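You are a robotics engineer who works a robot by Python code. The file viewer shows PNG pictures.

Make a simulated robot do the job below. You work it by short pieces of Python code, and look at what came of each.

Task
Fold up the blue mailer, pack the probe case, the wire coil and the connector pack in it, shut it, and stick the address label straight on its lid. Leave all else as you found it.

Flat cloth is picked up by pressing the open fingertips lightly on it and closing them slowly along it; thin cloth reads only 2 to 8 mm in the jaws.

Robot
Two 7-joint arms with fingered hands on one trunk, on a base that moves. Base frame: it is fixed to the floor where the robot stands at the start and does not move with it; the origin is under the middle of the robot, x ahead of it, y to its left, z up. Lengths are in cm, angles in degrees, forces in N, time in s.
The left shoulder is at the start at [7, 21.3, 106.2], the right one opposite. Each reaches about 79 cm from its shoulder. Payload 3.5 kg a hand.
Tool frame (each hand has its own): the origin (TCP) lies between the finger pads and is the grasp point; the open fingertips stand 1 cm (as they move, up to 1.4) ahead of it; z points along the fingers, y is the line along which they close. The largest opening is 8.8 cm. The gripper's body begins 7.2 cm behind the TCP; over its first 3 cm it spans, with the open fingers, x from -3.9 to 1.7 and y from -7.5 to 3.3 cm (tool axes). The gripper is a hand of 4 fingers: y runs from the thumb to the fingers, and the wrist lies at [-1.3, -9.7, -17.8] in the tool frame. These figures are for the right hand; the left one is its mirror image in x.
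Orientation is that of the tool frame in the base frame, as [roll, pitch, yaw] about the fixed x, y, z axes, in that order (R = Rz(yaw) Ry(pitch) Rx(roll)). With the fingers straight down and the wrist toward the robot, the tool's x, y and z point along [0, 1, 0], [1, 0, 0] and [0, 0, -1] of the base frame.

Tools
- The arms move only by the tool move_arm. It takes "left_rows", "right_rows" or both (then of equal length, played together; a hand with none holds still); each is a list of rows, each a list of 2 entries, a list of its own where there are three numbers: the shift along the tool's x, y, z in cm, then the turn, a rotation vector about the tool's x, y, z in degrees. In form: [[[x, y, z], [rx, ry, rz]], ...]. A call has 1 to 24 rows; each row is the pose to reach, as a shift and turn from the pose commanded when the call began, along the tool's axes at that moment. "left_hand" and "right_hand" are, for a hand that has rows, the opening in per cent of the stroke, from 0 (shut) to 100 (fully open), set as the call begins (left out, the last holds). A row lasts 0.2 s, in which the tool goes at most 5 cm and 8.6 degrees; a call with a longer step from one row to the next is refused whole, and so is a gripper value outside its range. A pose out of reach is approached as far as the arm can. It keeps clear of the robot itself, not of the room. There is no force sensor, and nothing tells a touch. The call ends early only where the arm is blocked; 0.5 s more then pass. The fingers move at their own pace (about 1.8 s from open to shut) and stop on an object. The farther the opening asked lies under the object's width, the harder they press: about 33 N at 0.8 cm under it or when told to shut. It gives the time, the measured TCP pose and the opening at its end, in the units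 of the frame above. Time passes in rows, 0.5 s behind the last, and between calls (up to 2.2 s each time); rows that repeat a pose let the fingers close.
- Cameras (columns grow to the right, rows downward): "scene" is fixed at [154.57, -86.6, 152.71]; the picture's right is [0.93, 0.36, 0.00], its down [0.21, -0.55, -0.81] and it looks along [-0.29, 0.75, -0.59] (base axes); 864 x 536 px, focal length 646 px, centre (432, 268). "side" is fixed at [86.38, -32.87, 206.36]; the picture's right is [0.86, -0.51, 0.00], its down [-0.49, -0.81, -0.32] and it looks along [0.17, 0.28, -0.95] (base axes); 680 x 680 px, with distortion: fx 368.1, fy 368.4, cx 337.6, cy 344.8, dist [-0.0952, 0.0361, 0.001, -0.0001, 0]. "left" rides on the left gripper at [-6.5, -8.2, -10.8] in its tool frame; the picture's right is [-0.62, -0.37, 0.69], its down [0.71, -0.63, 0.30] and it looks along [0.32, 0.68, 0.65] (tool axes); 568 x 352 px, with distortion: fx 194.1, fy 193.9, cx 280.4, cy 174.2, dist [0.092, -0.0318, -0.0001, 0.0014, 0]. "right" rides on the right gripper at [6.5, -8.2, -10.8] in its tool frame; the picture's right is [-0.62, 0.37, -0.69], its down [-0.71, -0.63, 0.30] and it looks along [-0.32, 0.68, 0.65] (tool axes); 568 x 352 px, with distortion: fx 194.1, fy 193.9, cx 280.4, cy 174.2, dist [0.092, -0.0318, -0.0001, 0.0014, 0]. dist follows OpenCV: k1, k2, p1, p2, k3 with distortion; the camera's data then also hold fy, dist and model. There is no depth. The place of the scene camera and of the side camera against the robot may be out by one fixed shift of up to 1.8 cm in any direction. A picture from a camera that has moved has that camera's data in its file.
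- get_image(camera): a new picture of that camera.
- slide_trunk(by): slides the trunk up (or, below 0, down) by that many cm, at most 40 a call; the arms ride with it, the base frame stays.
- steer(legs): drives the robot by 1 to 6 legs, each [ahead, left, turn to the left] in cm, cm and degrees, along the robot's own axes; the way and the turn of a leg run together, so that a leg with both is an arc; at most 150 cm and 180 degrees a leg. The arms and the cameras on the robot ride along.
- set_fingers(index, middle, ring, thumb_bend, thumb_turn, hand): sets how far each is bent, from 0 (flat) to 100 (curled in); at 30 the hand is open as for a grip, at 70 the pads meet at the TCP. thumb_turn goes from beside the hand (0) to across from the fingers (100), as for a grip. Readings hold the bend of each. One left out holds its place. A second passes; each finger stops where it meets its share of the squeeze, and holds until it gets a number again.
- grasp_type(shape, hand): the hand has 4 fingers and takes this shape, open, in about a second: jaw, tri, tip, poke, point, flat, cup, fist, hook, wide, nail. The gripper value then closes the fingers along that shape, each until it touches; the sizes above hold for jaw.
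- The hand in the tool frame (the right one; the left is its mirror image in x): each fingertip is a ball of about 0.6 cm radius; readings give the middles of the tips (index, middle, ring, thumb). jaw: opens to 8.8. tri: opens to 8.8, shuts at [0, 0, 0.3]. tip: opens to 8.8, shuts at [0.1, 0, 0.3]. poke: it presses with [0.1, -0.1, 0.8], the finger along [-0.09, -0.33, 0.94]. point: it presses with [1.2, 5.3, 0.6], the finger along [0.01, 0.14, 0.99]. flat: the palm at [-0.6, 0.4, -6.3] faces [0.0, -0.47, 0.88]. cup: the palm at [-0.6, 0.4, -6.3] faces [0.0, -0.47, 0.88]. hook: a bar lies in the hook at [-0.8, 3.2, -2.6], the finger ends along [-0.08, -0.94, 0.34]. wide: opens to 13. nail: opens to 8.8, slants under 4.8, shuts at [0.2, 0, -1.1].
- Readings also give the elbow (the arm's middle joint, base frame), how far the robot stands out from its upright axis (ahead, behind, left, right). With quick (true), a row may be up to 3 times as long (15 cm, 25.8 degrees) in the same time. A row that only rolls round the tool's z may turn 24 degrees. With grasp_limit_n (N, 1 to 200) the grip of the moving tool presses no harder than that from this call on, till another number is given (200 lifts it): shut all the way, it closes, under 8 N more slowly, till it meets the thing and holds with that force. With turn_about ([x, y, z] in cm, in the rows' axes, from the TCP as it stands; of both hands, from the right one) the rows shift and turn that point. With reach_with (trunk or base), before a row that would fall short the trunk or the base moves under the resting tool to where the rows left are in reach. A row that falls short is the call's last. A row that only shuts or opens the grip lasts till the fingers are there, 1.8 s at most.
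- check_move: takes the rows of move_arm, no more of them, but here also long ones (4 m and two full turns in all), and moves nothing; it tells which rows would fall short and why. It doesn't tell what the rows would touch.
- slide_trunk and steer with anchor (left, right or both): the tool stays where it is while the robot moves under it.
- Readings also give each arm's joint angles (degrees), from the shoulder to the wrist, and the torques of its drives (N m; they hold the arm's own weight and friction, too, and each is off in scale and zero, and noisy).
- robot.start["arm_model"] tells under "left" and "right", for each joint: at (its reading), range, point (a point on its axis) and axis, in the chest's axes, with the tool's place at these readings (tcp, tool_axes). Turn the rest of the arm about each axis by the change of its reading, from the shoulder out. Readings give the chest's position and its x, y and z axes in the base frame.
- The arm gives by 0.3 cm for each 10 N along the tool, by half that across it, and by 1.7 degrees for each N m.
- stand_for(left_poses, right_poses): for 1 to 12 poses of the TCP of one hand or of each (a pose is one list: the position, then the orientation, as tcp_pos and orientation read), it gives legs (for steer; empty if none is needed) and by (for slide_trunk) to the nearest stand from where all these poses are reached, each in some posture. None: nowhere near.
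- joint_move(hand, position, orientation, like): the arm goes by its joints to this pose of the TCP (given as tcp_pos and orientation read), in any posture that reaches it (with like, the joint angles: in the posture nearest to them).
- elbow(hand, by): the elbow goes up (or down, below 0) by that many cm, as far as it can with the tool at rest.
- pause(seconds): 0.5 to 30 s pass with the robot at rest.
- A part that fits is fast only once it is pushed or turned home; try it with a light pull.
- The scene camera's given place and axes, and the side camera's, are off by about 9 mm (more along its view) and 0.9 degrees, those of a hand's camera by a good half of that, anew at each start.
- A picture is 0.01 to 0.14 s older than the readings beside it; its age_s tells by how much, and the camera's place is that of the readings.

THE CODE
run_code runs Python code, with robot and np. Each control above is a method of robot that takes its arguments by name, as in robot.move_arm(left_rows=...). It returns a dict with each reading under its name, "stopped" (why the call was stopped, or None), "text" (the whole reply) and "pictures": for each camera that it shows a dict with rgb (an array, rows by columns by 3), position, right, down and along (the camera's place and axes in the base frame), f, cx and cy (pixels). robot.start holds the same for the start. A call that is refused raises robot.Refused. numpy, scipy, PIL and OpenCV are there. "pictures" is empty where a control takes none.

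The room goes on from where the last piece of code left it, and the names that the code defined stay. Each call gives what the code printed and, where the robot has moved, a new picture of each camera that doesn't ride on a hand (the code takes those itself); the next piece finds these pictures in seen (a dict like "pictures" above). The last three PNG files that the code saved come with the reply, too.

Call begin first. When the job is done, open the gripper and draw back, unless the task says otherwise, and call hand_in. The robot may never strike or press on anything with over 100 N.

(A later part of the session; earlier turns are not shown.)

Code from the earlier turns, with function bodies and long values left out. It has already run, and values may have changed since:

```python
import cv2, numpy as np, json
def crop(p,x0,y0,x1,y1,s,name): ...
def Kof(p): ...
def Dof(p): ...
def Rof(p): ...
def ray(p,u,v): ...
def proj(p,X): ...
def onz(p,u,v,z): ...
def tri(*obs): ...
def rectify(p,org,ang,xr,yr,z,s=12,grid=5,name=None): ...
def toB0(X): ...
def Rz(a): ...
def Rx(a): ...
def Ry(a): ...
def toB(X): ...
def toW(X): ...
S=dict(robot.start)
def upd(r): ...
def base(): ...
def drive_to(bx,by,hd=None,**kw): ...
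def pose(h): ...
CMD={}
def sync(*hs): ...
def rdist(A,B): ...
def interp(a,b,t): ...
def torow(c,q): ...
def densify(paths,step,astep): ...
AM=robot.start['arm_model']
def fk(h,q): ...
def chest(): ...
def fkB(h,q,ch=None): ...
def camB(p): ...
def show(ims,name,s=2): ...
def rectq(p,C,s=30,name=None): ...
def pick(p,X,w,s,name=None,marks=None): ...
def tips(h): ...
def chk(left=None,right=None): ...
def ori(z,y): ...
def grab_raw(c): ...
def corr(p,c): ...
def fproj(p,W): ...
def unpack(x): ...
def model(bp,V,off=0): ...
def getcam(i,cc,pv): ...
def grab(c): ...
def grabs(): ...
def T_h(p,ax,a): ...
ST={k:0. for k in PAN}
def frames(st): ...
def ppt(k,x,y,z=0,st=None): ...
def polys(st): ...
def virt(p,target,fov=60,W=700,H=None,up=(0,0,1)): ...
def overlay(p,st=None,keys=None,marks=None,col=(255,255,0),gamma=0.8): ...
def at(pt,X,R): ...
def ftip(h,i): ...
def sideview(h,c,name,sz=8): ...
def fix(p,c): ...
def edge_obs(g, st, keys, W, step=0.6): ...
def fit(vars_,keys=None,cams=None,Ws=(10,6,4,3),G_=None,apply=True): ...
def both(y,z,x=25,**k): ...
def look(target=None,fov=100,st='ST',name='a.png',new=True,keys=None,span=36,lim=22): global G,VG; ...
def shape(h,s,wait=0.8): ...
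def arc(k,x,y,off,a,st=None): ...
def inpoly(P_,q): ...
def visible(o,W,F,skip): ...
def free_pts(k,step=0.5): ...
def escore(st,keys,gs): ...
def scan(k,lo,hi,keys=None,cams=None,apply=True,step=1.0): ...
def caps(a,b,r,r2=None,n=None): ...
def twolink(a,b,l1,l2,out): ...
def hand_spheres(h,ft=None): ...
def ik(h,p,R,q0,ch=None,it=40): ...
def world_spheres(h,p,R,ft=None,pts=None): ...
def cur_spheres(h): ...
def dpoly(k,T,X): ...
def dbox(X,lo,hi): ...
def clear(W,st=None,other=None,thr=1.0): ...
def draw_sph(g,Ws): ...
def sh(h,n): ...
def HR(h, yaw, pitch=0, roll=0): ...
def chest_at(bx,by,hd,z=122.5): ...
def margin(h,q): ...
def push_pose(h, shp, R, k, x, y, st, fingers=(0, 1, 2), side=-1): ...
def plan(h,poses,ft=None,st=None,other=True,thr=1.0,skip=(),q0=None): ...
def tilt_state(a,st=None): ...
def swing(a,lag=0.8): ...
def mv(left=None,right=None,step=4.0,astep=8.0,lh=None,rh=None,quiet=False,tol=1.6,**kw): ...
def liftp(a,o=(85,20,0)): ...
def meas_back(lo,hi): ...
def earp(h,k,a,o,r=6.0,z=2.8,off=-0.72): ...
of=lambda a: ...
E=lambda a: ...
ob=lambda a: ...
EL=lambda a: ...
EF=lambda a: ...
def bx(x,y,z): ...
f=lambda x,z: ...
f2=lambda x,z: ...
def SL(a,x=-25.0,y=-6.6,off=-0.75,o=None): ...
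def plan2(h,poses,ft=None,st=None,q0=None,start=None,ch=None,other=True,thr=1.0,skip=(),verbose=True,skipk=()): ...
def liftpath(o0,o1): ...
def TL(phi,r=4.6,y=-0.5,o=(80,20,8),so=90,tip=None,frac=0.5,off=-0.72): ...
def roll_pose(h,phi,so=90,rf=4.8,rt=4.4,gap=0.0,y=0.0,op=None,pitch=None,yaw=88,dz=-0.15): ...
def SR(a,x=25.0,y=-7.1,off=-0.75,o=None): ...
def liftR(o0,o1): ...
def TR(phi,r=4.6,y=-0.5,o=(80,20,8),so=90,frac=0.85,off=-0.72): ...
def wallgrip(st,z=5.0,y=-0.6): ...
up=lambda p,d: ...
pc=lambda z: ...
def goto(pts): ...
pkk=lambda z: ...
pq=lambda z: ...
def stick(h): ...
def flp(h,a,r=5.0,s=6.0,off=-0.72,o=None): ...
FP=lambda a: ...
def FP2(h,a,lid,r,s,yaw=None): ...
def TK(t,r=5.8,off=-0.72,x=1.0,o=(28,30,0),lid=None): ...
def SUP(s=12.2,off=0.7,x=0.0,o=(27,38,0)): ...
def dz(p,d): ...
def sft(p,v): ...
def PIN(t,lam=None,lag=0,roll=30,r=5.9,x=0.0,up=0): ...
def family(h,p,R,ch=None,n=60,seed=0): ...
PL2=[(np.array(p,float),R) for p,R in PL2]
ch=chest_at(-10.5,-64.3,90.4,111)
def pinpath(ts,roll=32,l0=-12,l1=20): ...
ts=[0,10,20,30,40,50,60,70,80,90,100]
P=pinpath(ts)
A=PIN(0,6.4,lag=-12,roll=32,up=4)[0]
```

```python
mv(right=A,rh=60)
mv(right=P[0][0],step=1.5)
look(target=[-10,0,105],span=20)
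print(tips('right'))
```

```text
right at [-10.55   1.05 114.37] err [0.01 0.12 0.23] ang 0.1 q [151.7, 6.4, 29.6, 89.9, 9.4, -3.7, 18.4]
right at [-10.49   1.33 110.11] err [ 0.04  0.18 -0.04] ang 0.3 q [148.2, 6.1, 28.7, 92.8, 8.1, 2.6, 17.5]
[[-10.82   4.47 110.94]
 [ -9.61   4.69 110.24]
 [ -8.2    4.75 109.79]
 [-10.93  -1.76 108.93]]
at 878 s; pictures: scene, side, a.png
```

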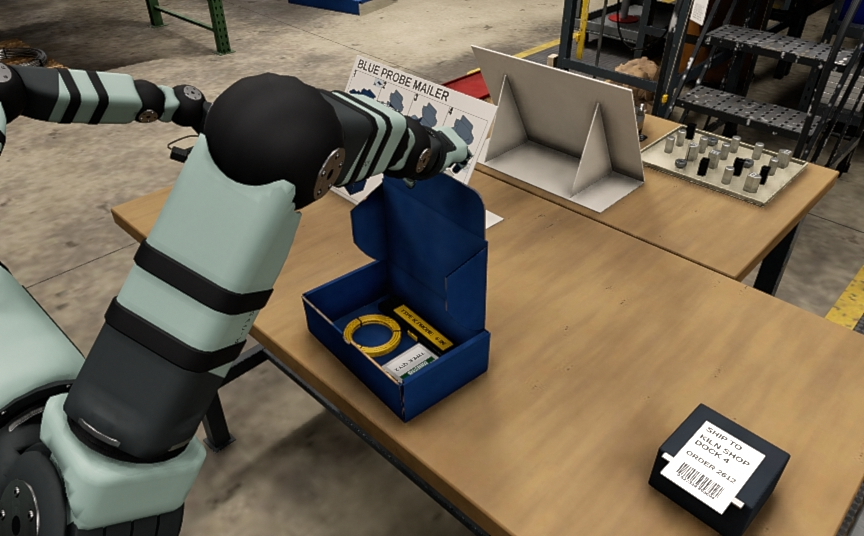

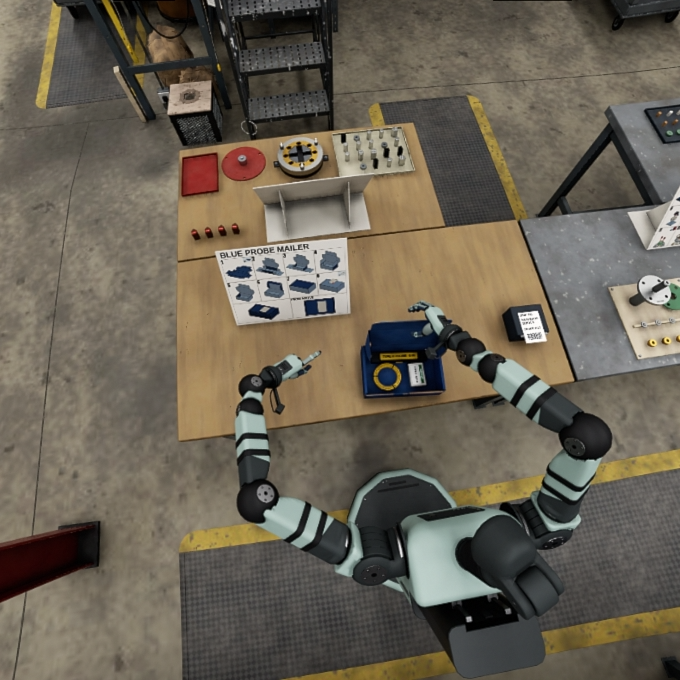

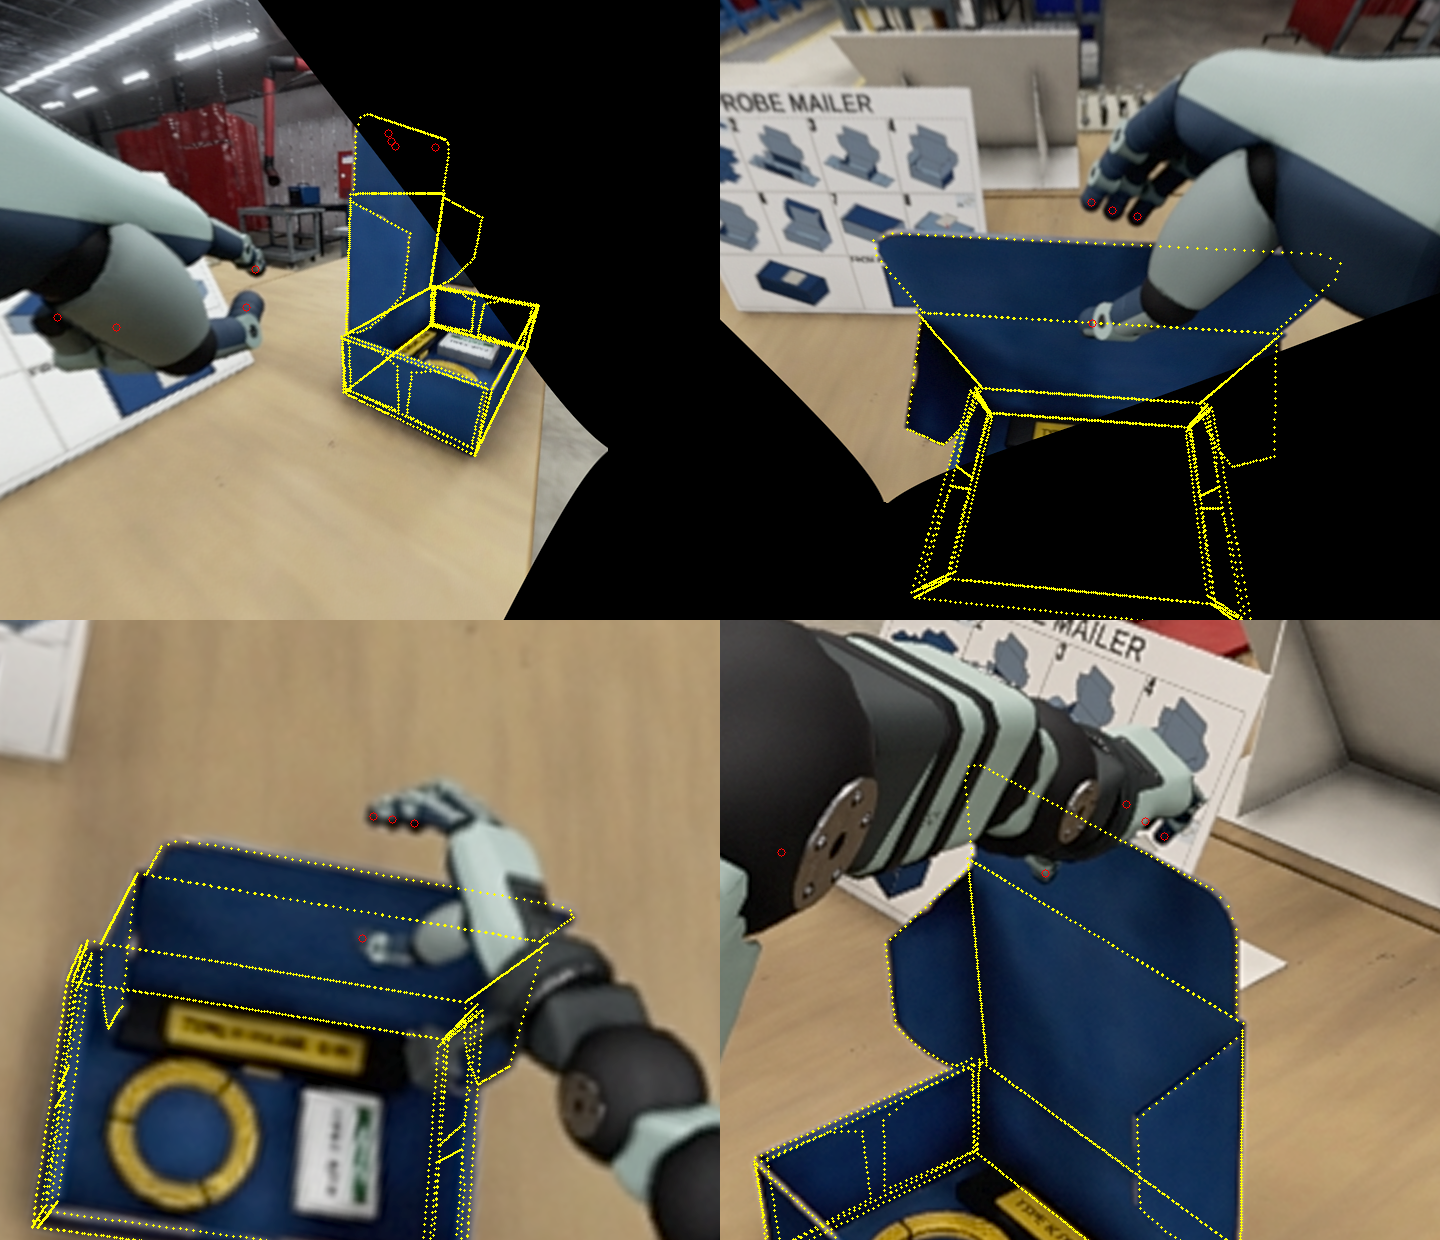

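```python
def pinpath(ts,roll=32,l0=-12,l1=20,r=5.4): 
    return [PIN(t,np.interp(t,[0,10,40,100],[6.4,9,5,2]),lag=l0+(l1-l0)*t/100,roll=roll,r=r) for t in ts]
P=pinpath(ts)
mv(right=P[0][0],quiet=True)
mv(right=[P[0][0]]*6,rh=0,grasp_limit_n=18,quiet=True); upd(robot.pause(seconds=0.6))
print(tips('right'),S['right_opening'] if 'right_opening' in S else [k for k in S])
mv(right=[p[0] for p in P[1:5]],step=0.8,astep=4)
look(target=[-10,0,100],span=22,st=P[4][1])
print(tips('right'))
```

```text
[[-10.82   1.93 109.78]
 [ -9.81   1.83 109.19]
 [ -8.37   1.71 108.57]
 [-10.63   0.79 109.4 ]] ['stopped', 'text', 'clock', 'left_tcp_pos', 'left_orientation', 'left_gripper_width', 'left_shape', 'left_bend', 'left_fingertips', 'left_joint angles', 'left_joint torques', 'left_elbow', 'right_tcp_pos', 'right_orientation', 'right_gripper_width', 'right_shape', 'right_bend', 'right_fingertips', 'right_joint angles', 'right_joint torques', 'right_elbow', 'trunk travel left (down, up)', 'robot x, y, heading', 'stands out', 'chest position', 'chest axes', 'pictures', 'arm_model', "right joints allow a turn about the tool's z of", 'left hand out of reach, approached as far as the arm can', "left joints allow a turn about the tool's z of", 'right hand out of reach, approached as far as the arm can']
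right at [-10.63  -1.93 109.15] err [ 0.17 -0.07  0.93] ang 1.1 q [148.1, 4.4, 25.6, 112.7, 1.8, 47.1, 7.9]
[[-11.4   -1.41 109.6 ]
 [ -9.98  -1.32 108.74]
 [ -8.63  -1.26 108.19]
 [-11.05  -2.3  108.76]]
at 885 s; pictures: scene, side, a.png
```

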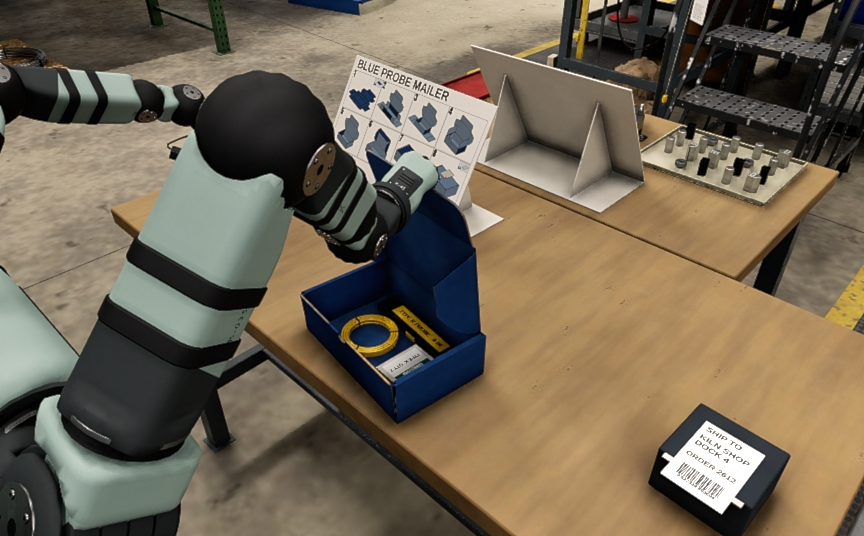

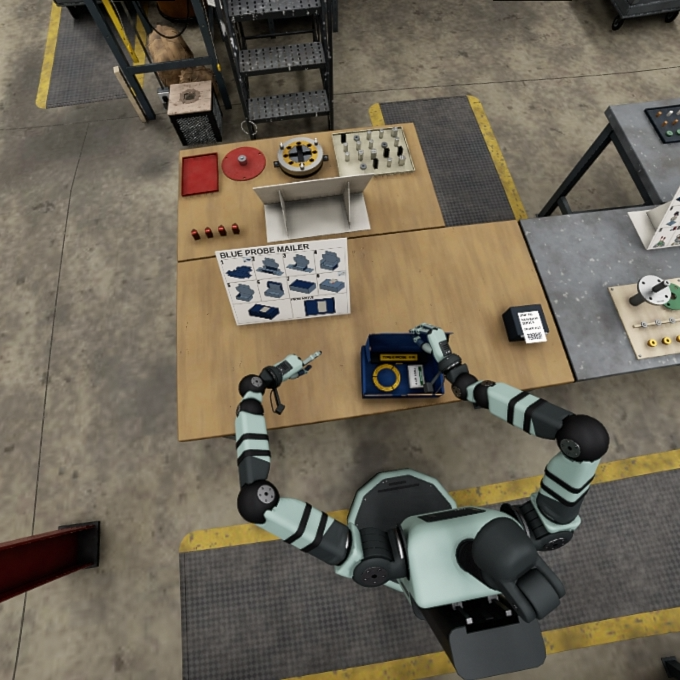

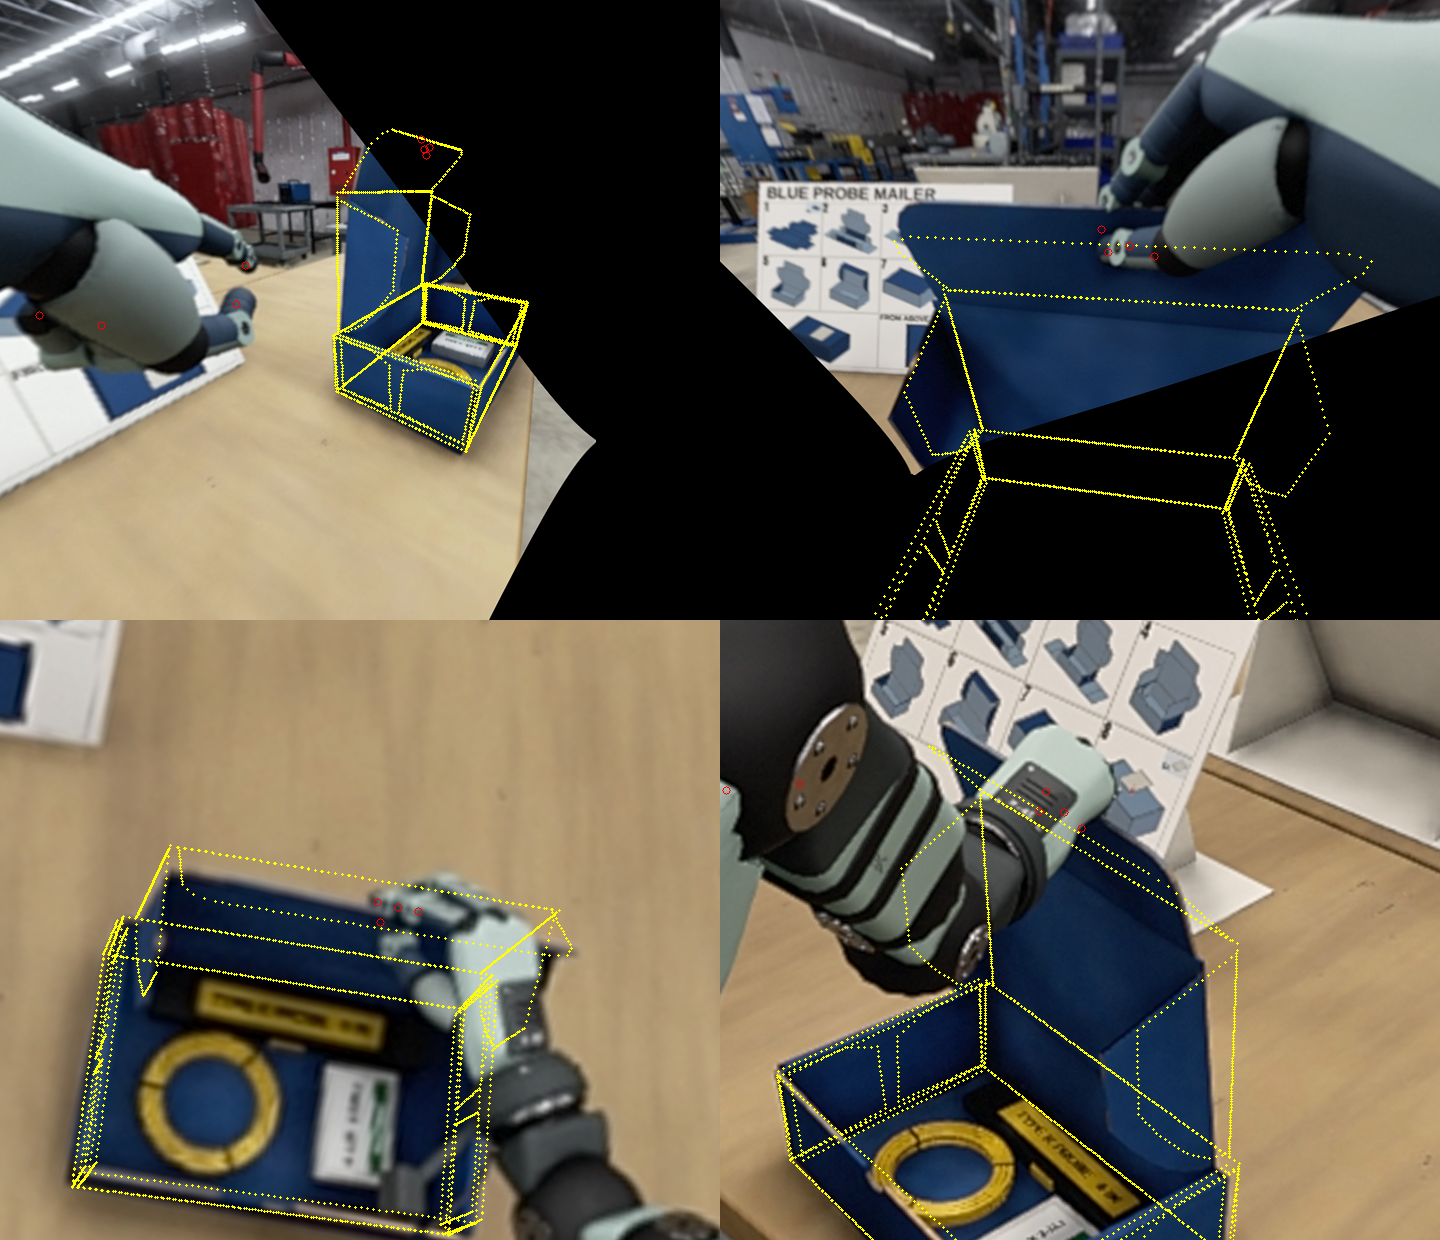

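```python
ST.update(lid=14,tuck=12)
fit(['x','y','th','lid','tuck'],['soL','soR','lid','tuck','flL','flR','back'],Ws=(14,10,6,4,3))
look(target=[-10,0,100],span=22,new=False)
print(S['right_joint torques'],S['right_gripper_width'],S['right_bend'],chest()[0])
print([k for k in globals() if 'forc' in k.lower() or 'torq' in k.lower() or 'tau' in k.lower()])
```

```text
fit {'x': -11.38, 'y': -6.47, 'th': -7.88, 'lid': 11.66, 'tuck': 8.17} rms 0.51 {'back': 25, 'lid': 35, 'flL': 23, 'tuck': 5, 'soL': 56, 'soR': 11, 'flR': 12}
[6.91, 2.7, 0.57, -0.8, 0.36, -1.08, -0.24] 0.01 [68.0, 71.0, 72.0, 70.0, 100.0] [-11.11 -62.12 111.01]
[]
at 885 s; pictures: a.png
```

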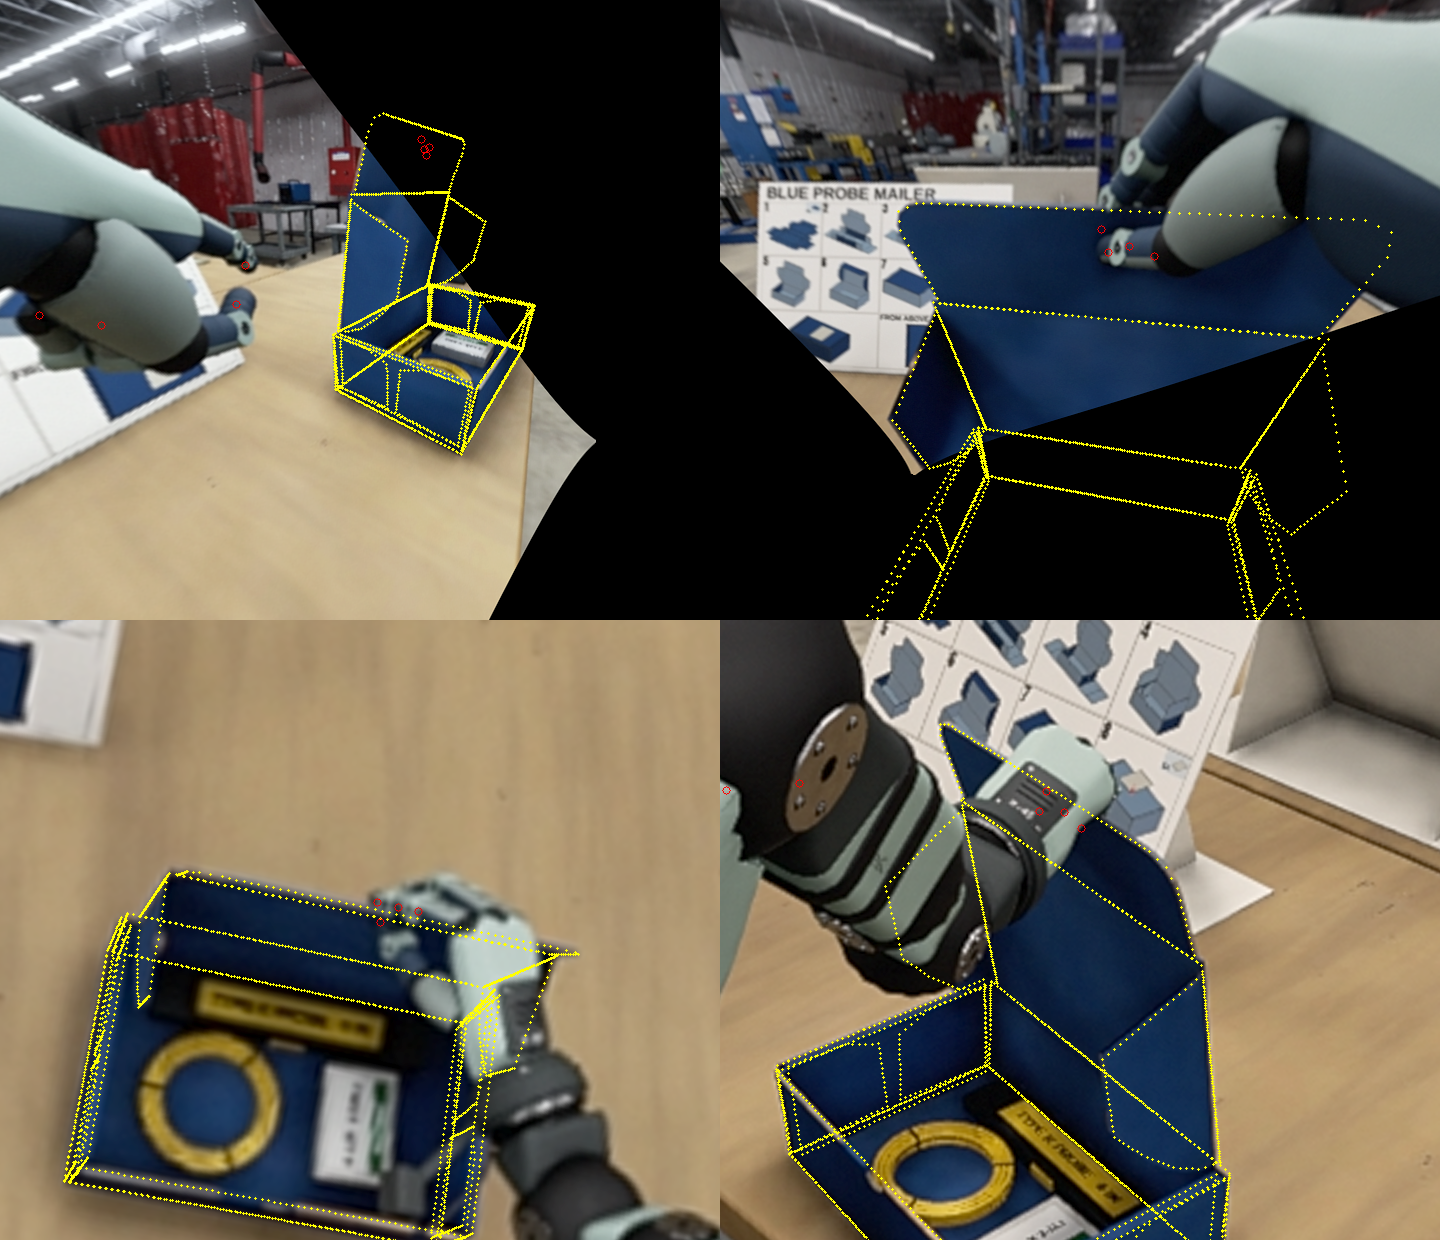

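```python
P=[(sft(p,[0,-0.3,0]),s) for p,s in P]
for a in (0.5,1.0):
    mv(right=interp(P[4][0],P[5][0],a),step=0.4,astep=2.5)
    print(S['right_joint torques'],S['right_bend'])
    e=pose('right')[0][2]-CMD['right'][0][2]
    if e>1.3: break
G=grabs()
scan('tuck',0,70,keys=['tuck'],apply=False)
look(target=[-10,0,100],span=22,new=False)
```

```text
right at [-10.67  -2.39 108.87] err [0.16 0.02 0.98] ang 1.2 q [147.3, 3.8, 25.1, 114.5, 0.0, 52.7, 6.0]
[5.81, 1.6, 0.13, -0.33, 0.56, -1.23, -0.21] [68.0, 71.0, 72.0, 70.0, 100.0]
right at [-10.77  -2.59 108.77] err [0.08 0.06 1.22] ang 1.4 q [146.3, 2.6, 24.0, 115.5, -2.3, 58.1, 3.6]
[4.44, 2.45, -0.24, 0.16, 0.92, -1.58, -0.1] [67.0, 71.0, 72.0, 70.0, 100.0]
scan tuck [(17.0, 116), (58.0, 33), (53.0, 33)] med 27
at 887 s; pictures: scene, side, a.png
```

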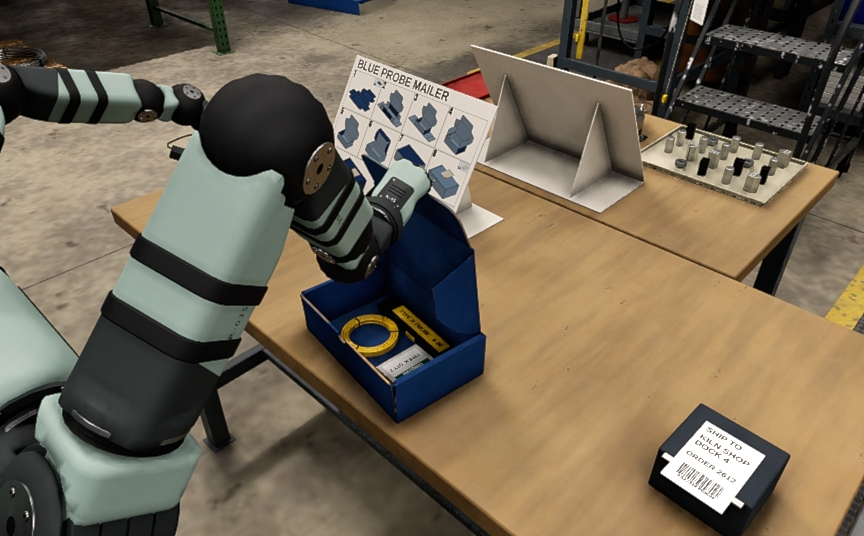

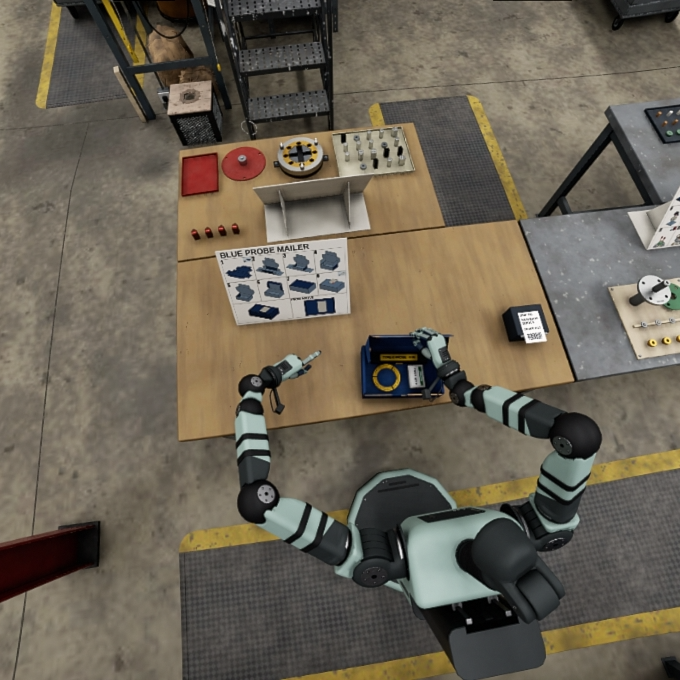

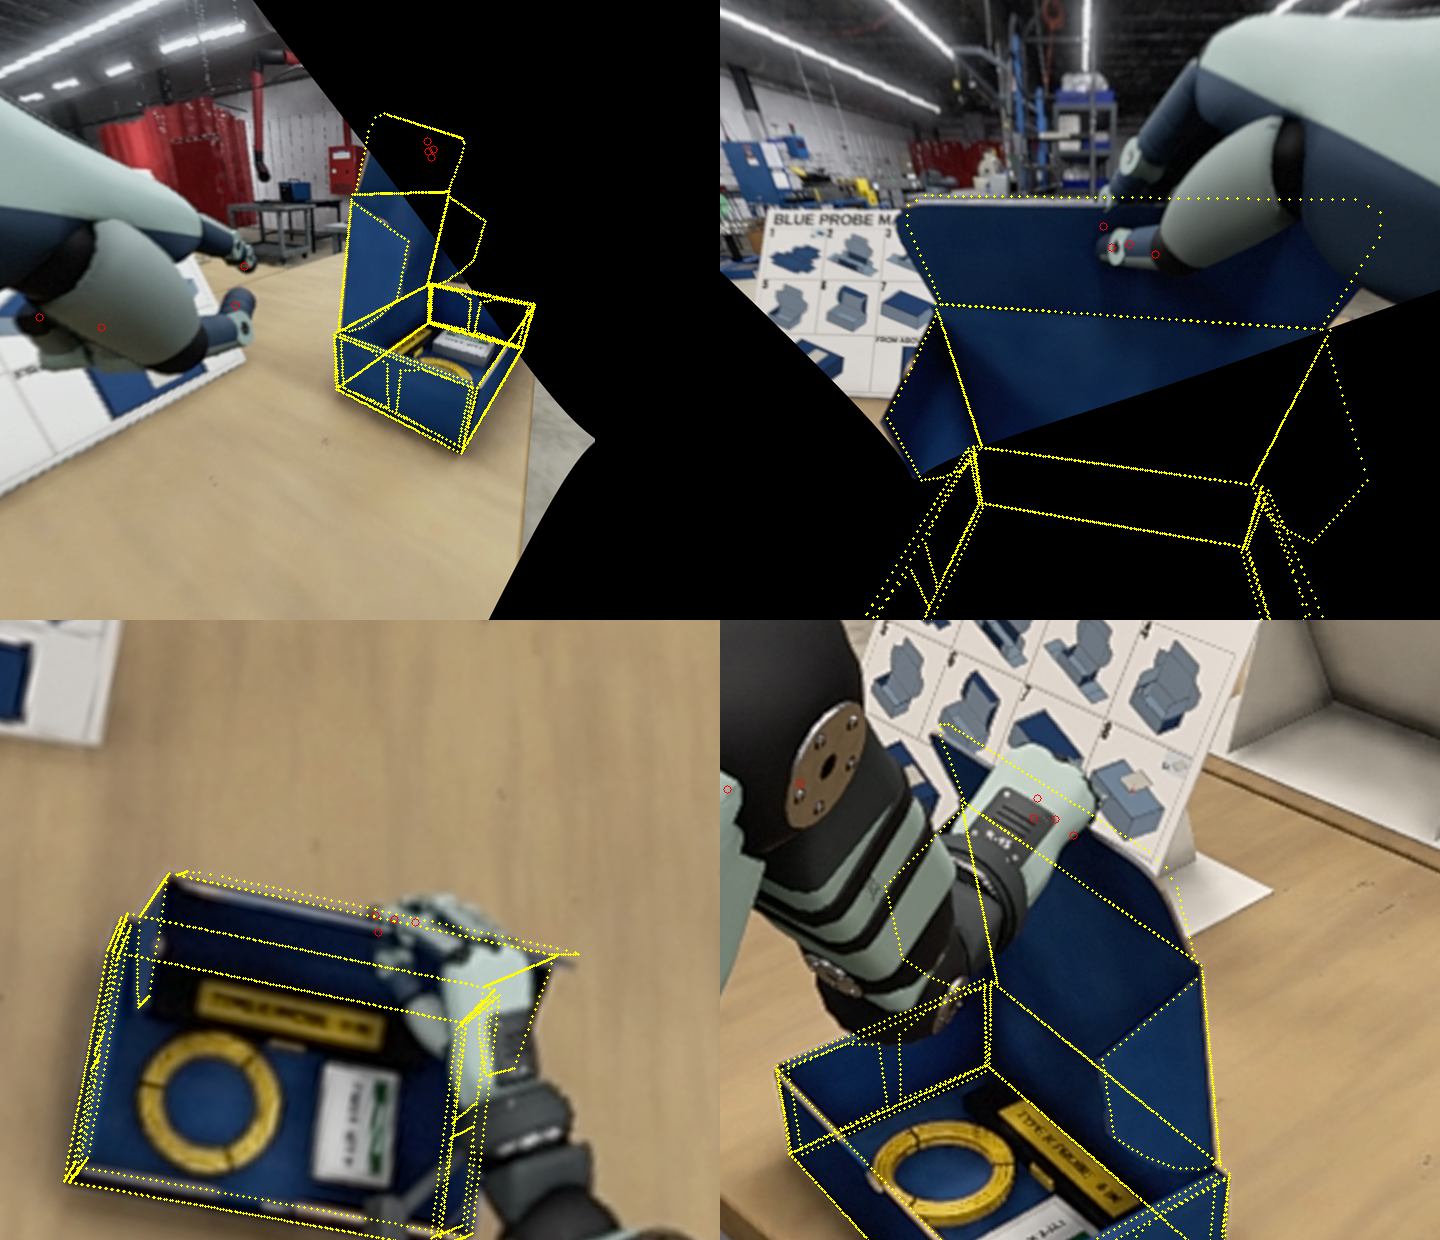

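```python
for i in (6,7):
    mv(right=P[i][0],step=0.5,astep=2.5,tol=2.0)
    print(S['right_joint torques'],S['right_bend'])
G=grabs()
scan('tuck',0,90,keys=['tuck'])
fit(['x','y','th','lid','tuck'],['soL','soR','lid','tuck','flL','flR','back'],Ws=(14,10,6,4,3))
look(target=[-10,0,100],span=22,new=False)
```

```text
right at [-10.75  -2.82 108.  ] err [0.13 0.22 1.22] ang 1.6 q [144.0, -2.5, 18.3, 116.0, -12.5, 68.4, -2.0]
[4.5, 1.61, -0.72, 0.33, 0.53, -1.67, -0.22] [64.0, 70.0, 71.0, 73.0, 100.0]
right at [-10.92  -3.09 107.08] err [-0.02  0.2   1.15] ang 1.7 q [141.3, -11.2, 11.0, 115.2, -20.9, 78.8, -2.9]
[4.65, 2.72, -0.91, 1.41, 0.42, -2.06, -0.12] [65.0, 68.0, 70.0, 74.0, 100.0]
scan tuck [(29.0, 69), (3.0, 47), (48.0, 34)] med 29
fit {'x': -11.4, 'y': -6.22, 'th': -7.89, 'lid': 8.51, 'tuck': 32.34} rms 0.53 {'back': 27, 'lid': 77, 'flL': 23, 'soL': 45, 'soR': 12, 'flR': 27, 'tuck': 41}
at 889 s; pictures: scene, side, a.png
```

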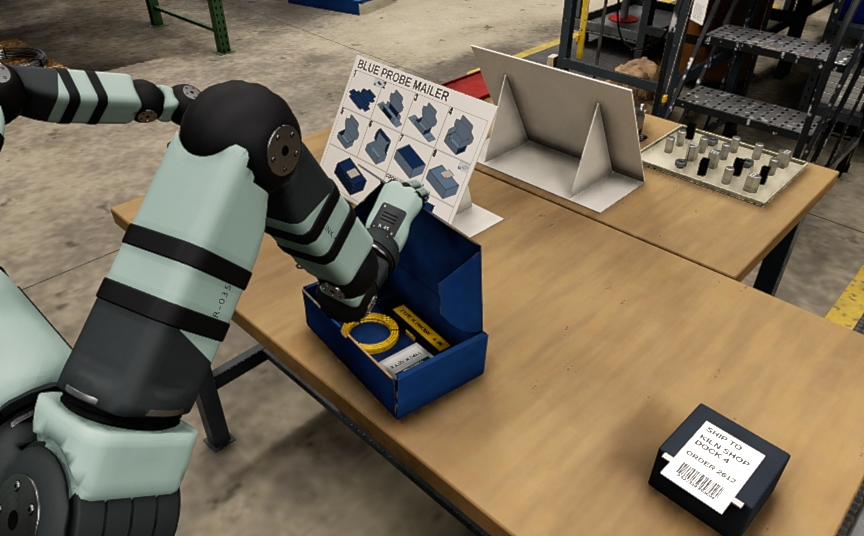

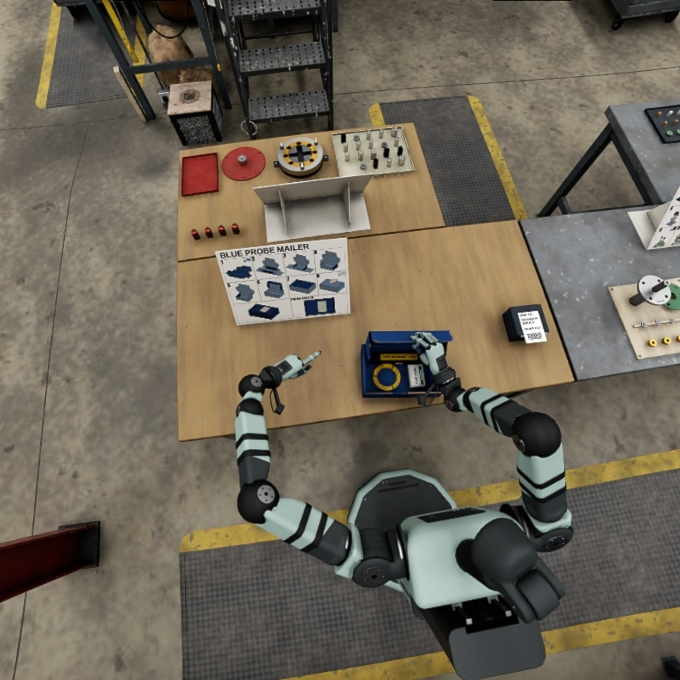

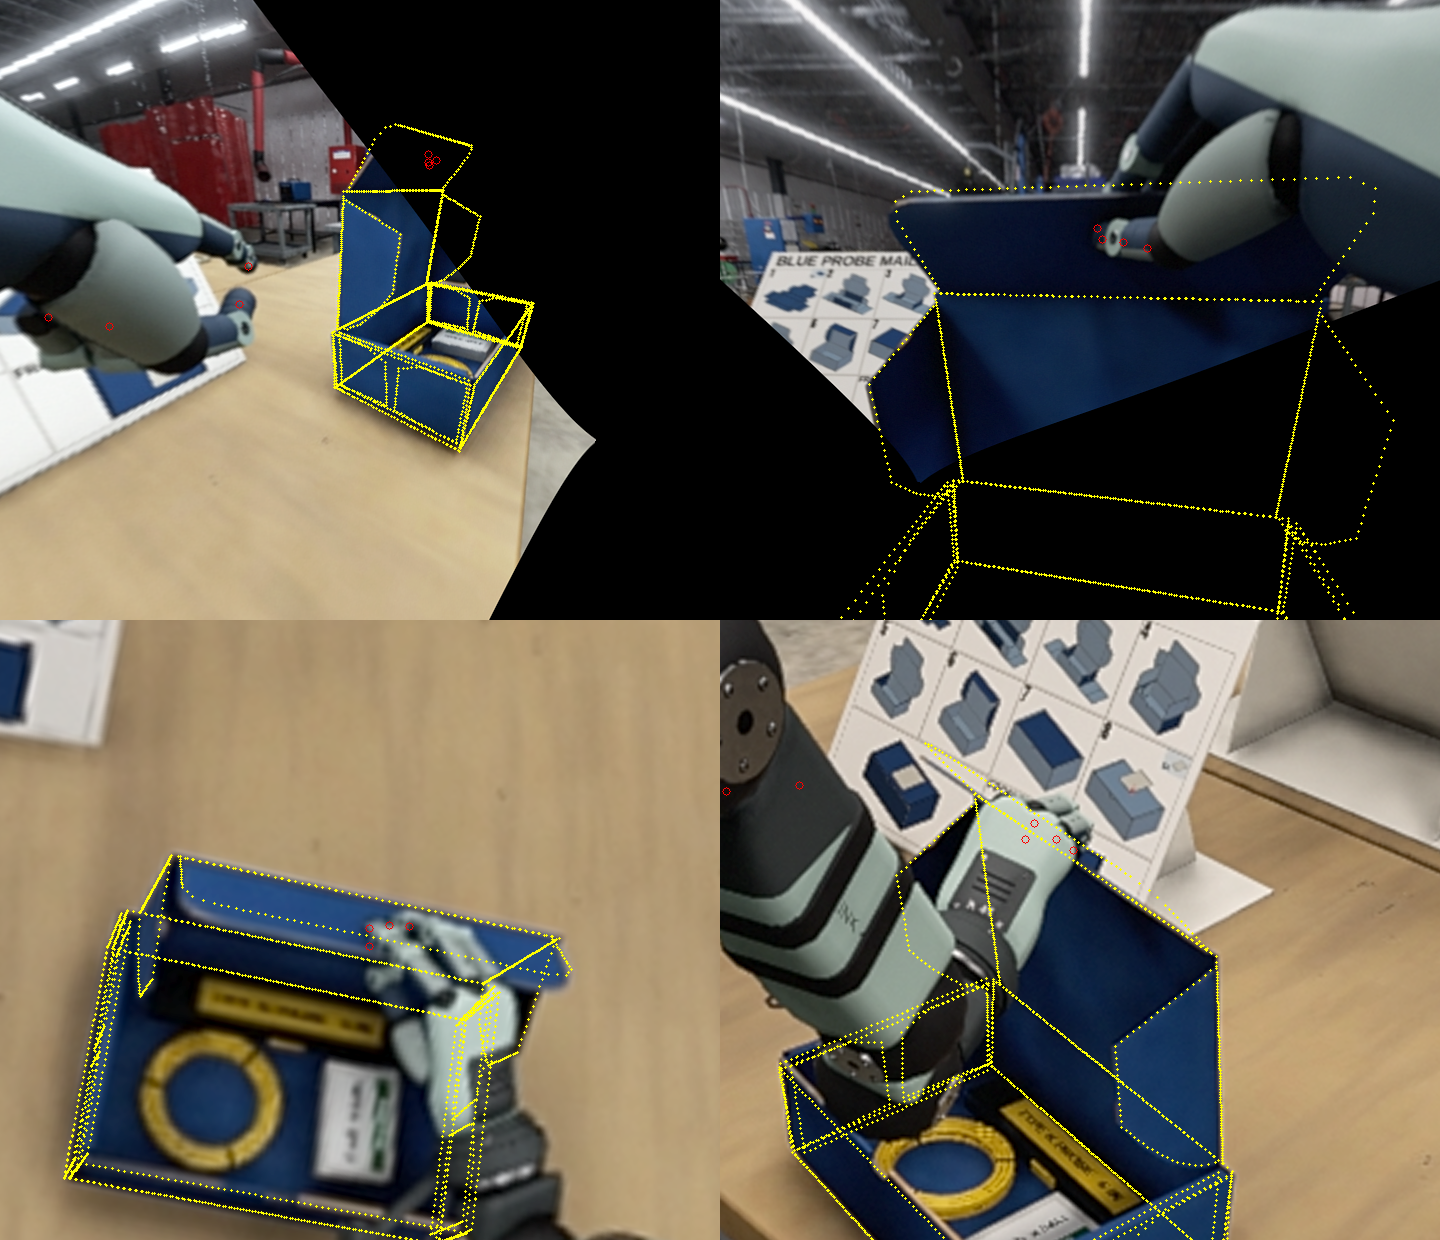

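```python
ST['tuck']=44
fit(['lid','tuck'],['lid','tuck','flL','flR'],Ws=(6,4,3))
scan('tuck',30,70,keys=['tuck'],apply=False)
def loc(k,X,st=None):
    T=frames(st or ST)[k]; return (np.atleast_2d(X)-T[:3,3])@T[:3,:3]
print(loc('tuck',tips('right'))-[0,31.75,0])
look(target=[-10,0,100],span=22,new=False)
```

```text
fit {'lid': 8.5, 'tuck': 38.16} rms 0.45 {'lid': 77, 'flL': 23, 'flR': 27, 'tuck': 40}
scan tuck [(41.0, 111), (65.0, 32), (56.0, 22)] med 32
[[-0.57  5.14 -0.3 ]
 [ 0.7   4.21 -0.31]
 [ 1.94  3.76 -0.35]
 [-0.25  5.29  0.73]]
at 889 s; pictures: a.png
```

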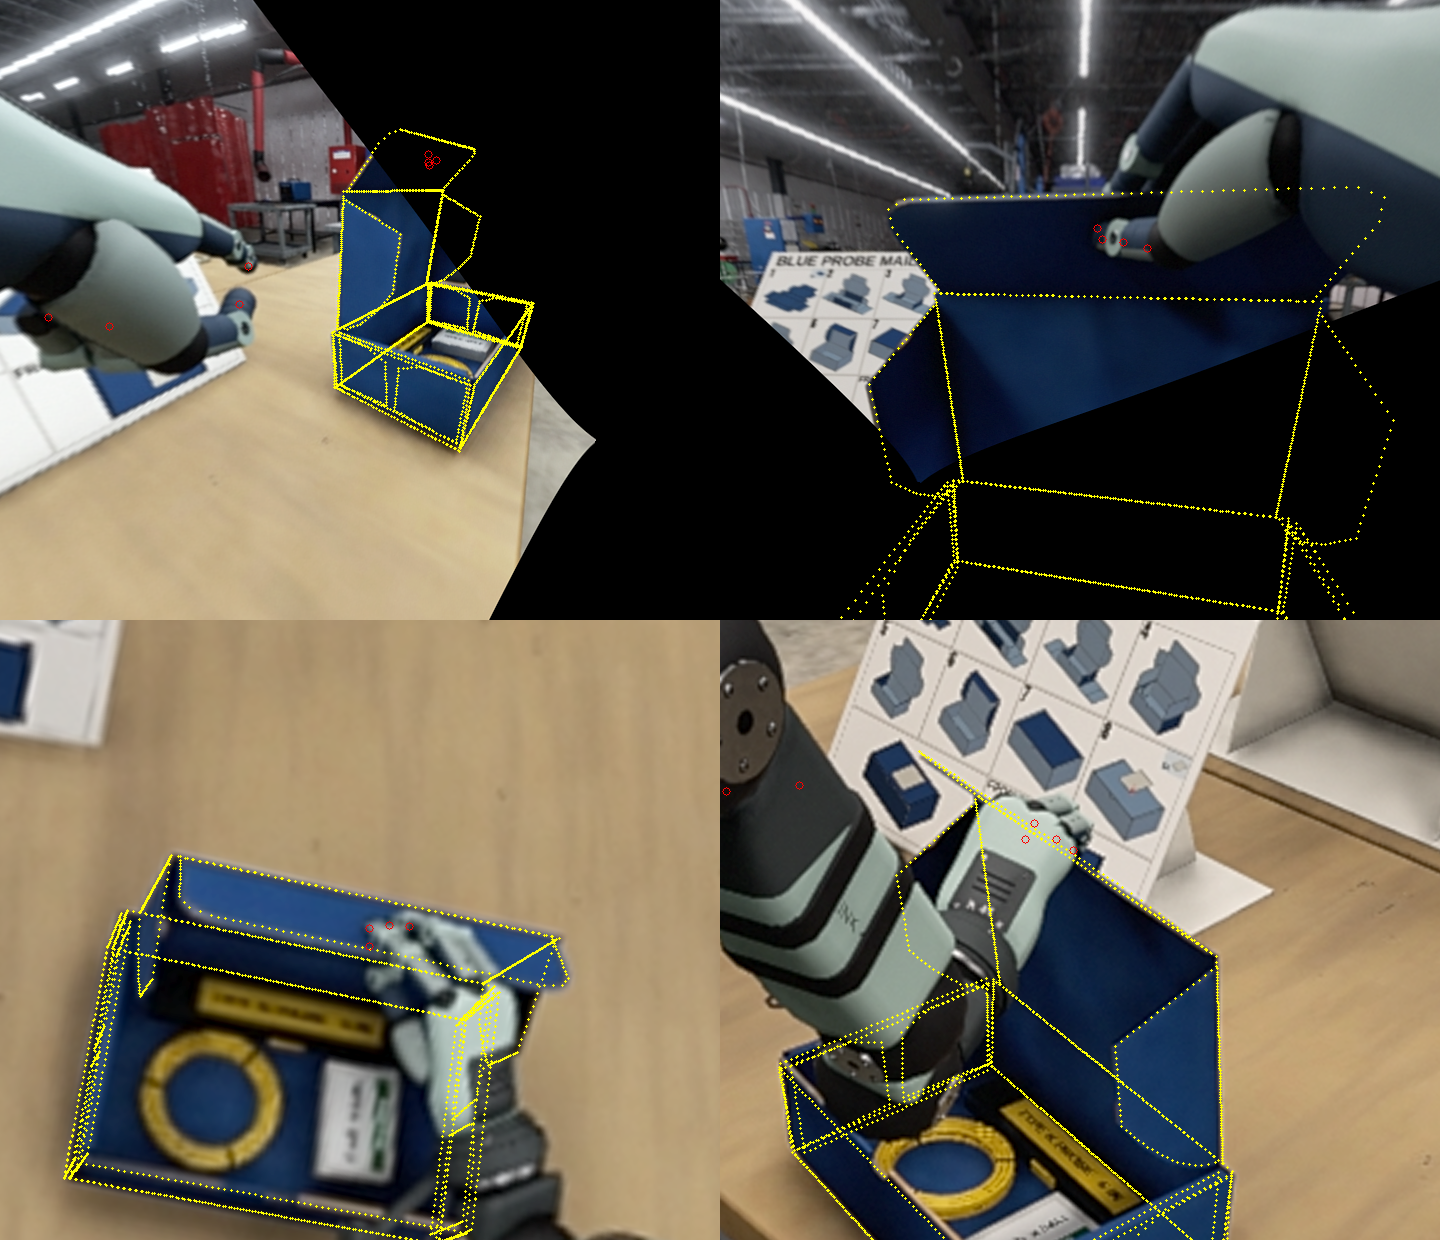

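```python
ST['tuck']=41
def PIN2(t,lam,pitch,r=5.2):
    st=dict(ST); st['tuck']=t; st['lid']=lam
    R=Rz(-5.04)@HR('right',0,pitch,32)
    return at([-0.2,0,0.3],ppt('tuck',0,31.75+r,0,st),R),st
p0=PIN2(41,8.5,61.5)[0]; off=CMD['right'][0]-p0[0]; print(off,rdist(p0[1],CMD['right'][1]))
Q=[PIN2(t,8.5,np.interp(t,[41,100],[61.5,78])) for t in (50,60,70,80,90,100)]
Q=[(sft(p,off*[1,1,np.interp(s['tuck'],[41,100],[1,0.75])]),s) for p,s in Q]
plan2('right',[q[0] for q in Q],ft=sh('right','shut'),st=[q[1] for q in Q],skipk=('tuck',))
mv(right=[q[0] for q in Q[:3]],step=0.5,astep=2.5,tol=2.0)
print(S['right_joint torques'],S['right_bend'])
G=grabs()
scan('tuck',40,100,keys=['tuck'])
fit(['x','y','th','lid','tuck'],['soL','soR','lid','tuck','flL','flR','back'],Ws=(8,6,4,3))
scan('tuck',40,100,keys=['tuck'])
print(loc('tuck',tips('right'))-[0,31.75,0])
look(target=[-10,0,97],span=22,new=False)
```

```text
[ 0.07 -0.1  -1.7 ] 1.5521958798426252
0 [-11.   -3.8 105.4] e0.0 m7 [138, -16, 8, 114, -22, 84, -2] []
1 [-11.   -4.3 104.6] e0.0 m4 [136, -19, 6, 114, -22, 89, -1] []
2 [-11.1  -4.6 103.8] e0.0 m2 [133, -21, 5, 113, -21, 94, 0] []
3 [-11.1  -4.7 103. ] e0.0 m2 [130, -21, 6, 112, -13, 98, 5] []
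4 [-11.1  -4.7 102.1] e0.0 m2 [127, -21, 7, 110, -7, 101, 7] []
5 [-11.1  -4.6 101.3] e0.0 m2 [124, -21, 7, 107, -3, 105, 9] []
right at [-10.94  -4.6  104.54] err [ 0.14 -0.03  0.72] ang 1.1 q [86.8, 27.6, 59.1, 109.6, -77.2, 42.5, -123.5]
[7.16, 2.03, 2.33, 0.02, 0.46, 1.58, 0.27] [69.0, 68.0, 67.0, 70.0, 100.0]
scan tuck [(78.0, 116), (91.0, 61), (41.0, 43)] med 42
fit {'x': -11.45, 'y': -6.57, 'th': -7.93, 'lid': 7.94, 'tuck': 78.03} rms 0.64 {'back': 34, 'lid': 111, 'flL': 28, 'soL': 42, 'soR': 13, 'flR': 25, 'tuck': 82}
scan tuck [(79.0, 117), (92.0, 57), (40.0, 44)] med 45
[[-0.35  5.12 -0.53]
 [ 0.65  4.24 -0.55]
 [ 2.06  3.65 -0.53]
 [-0.09  5.45  0.4 ]]
at 893 s; pictures: scene, side, a.png
```

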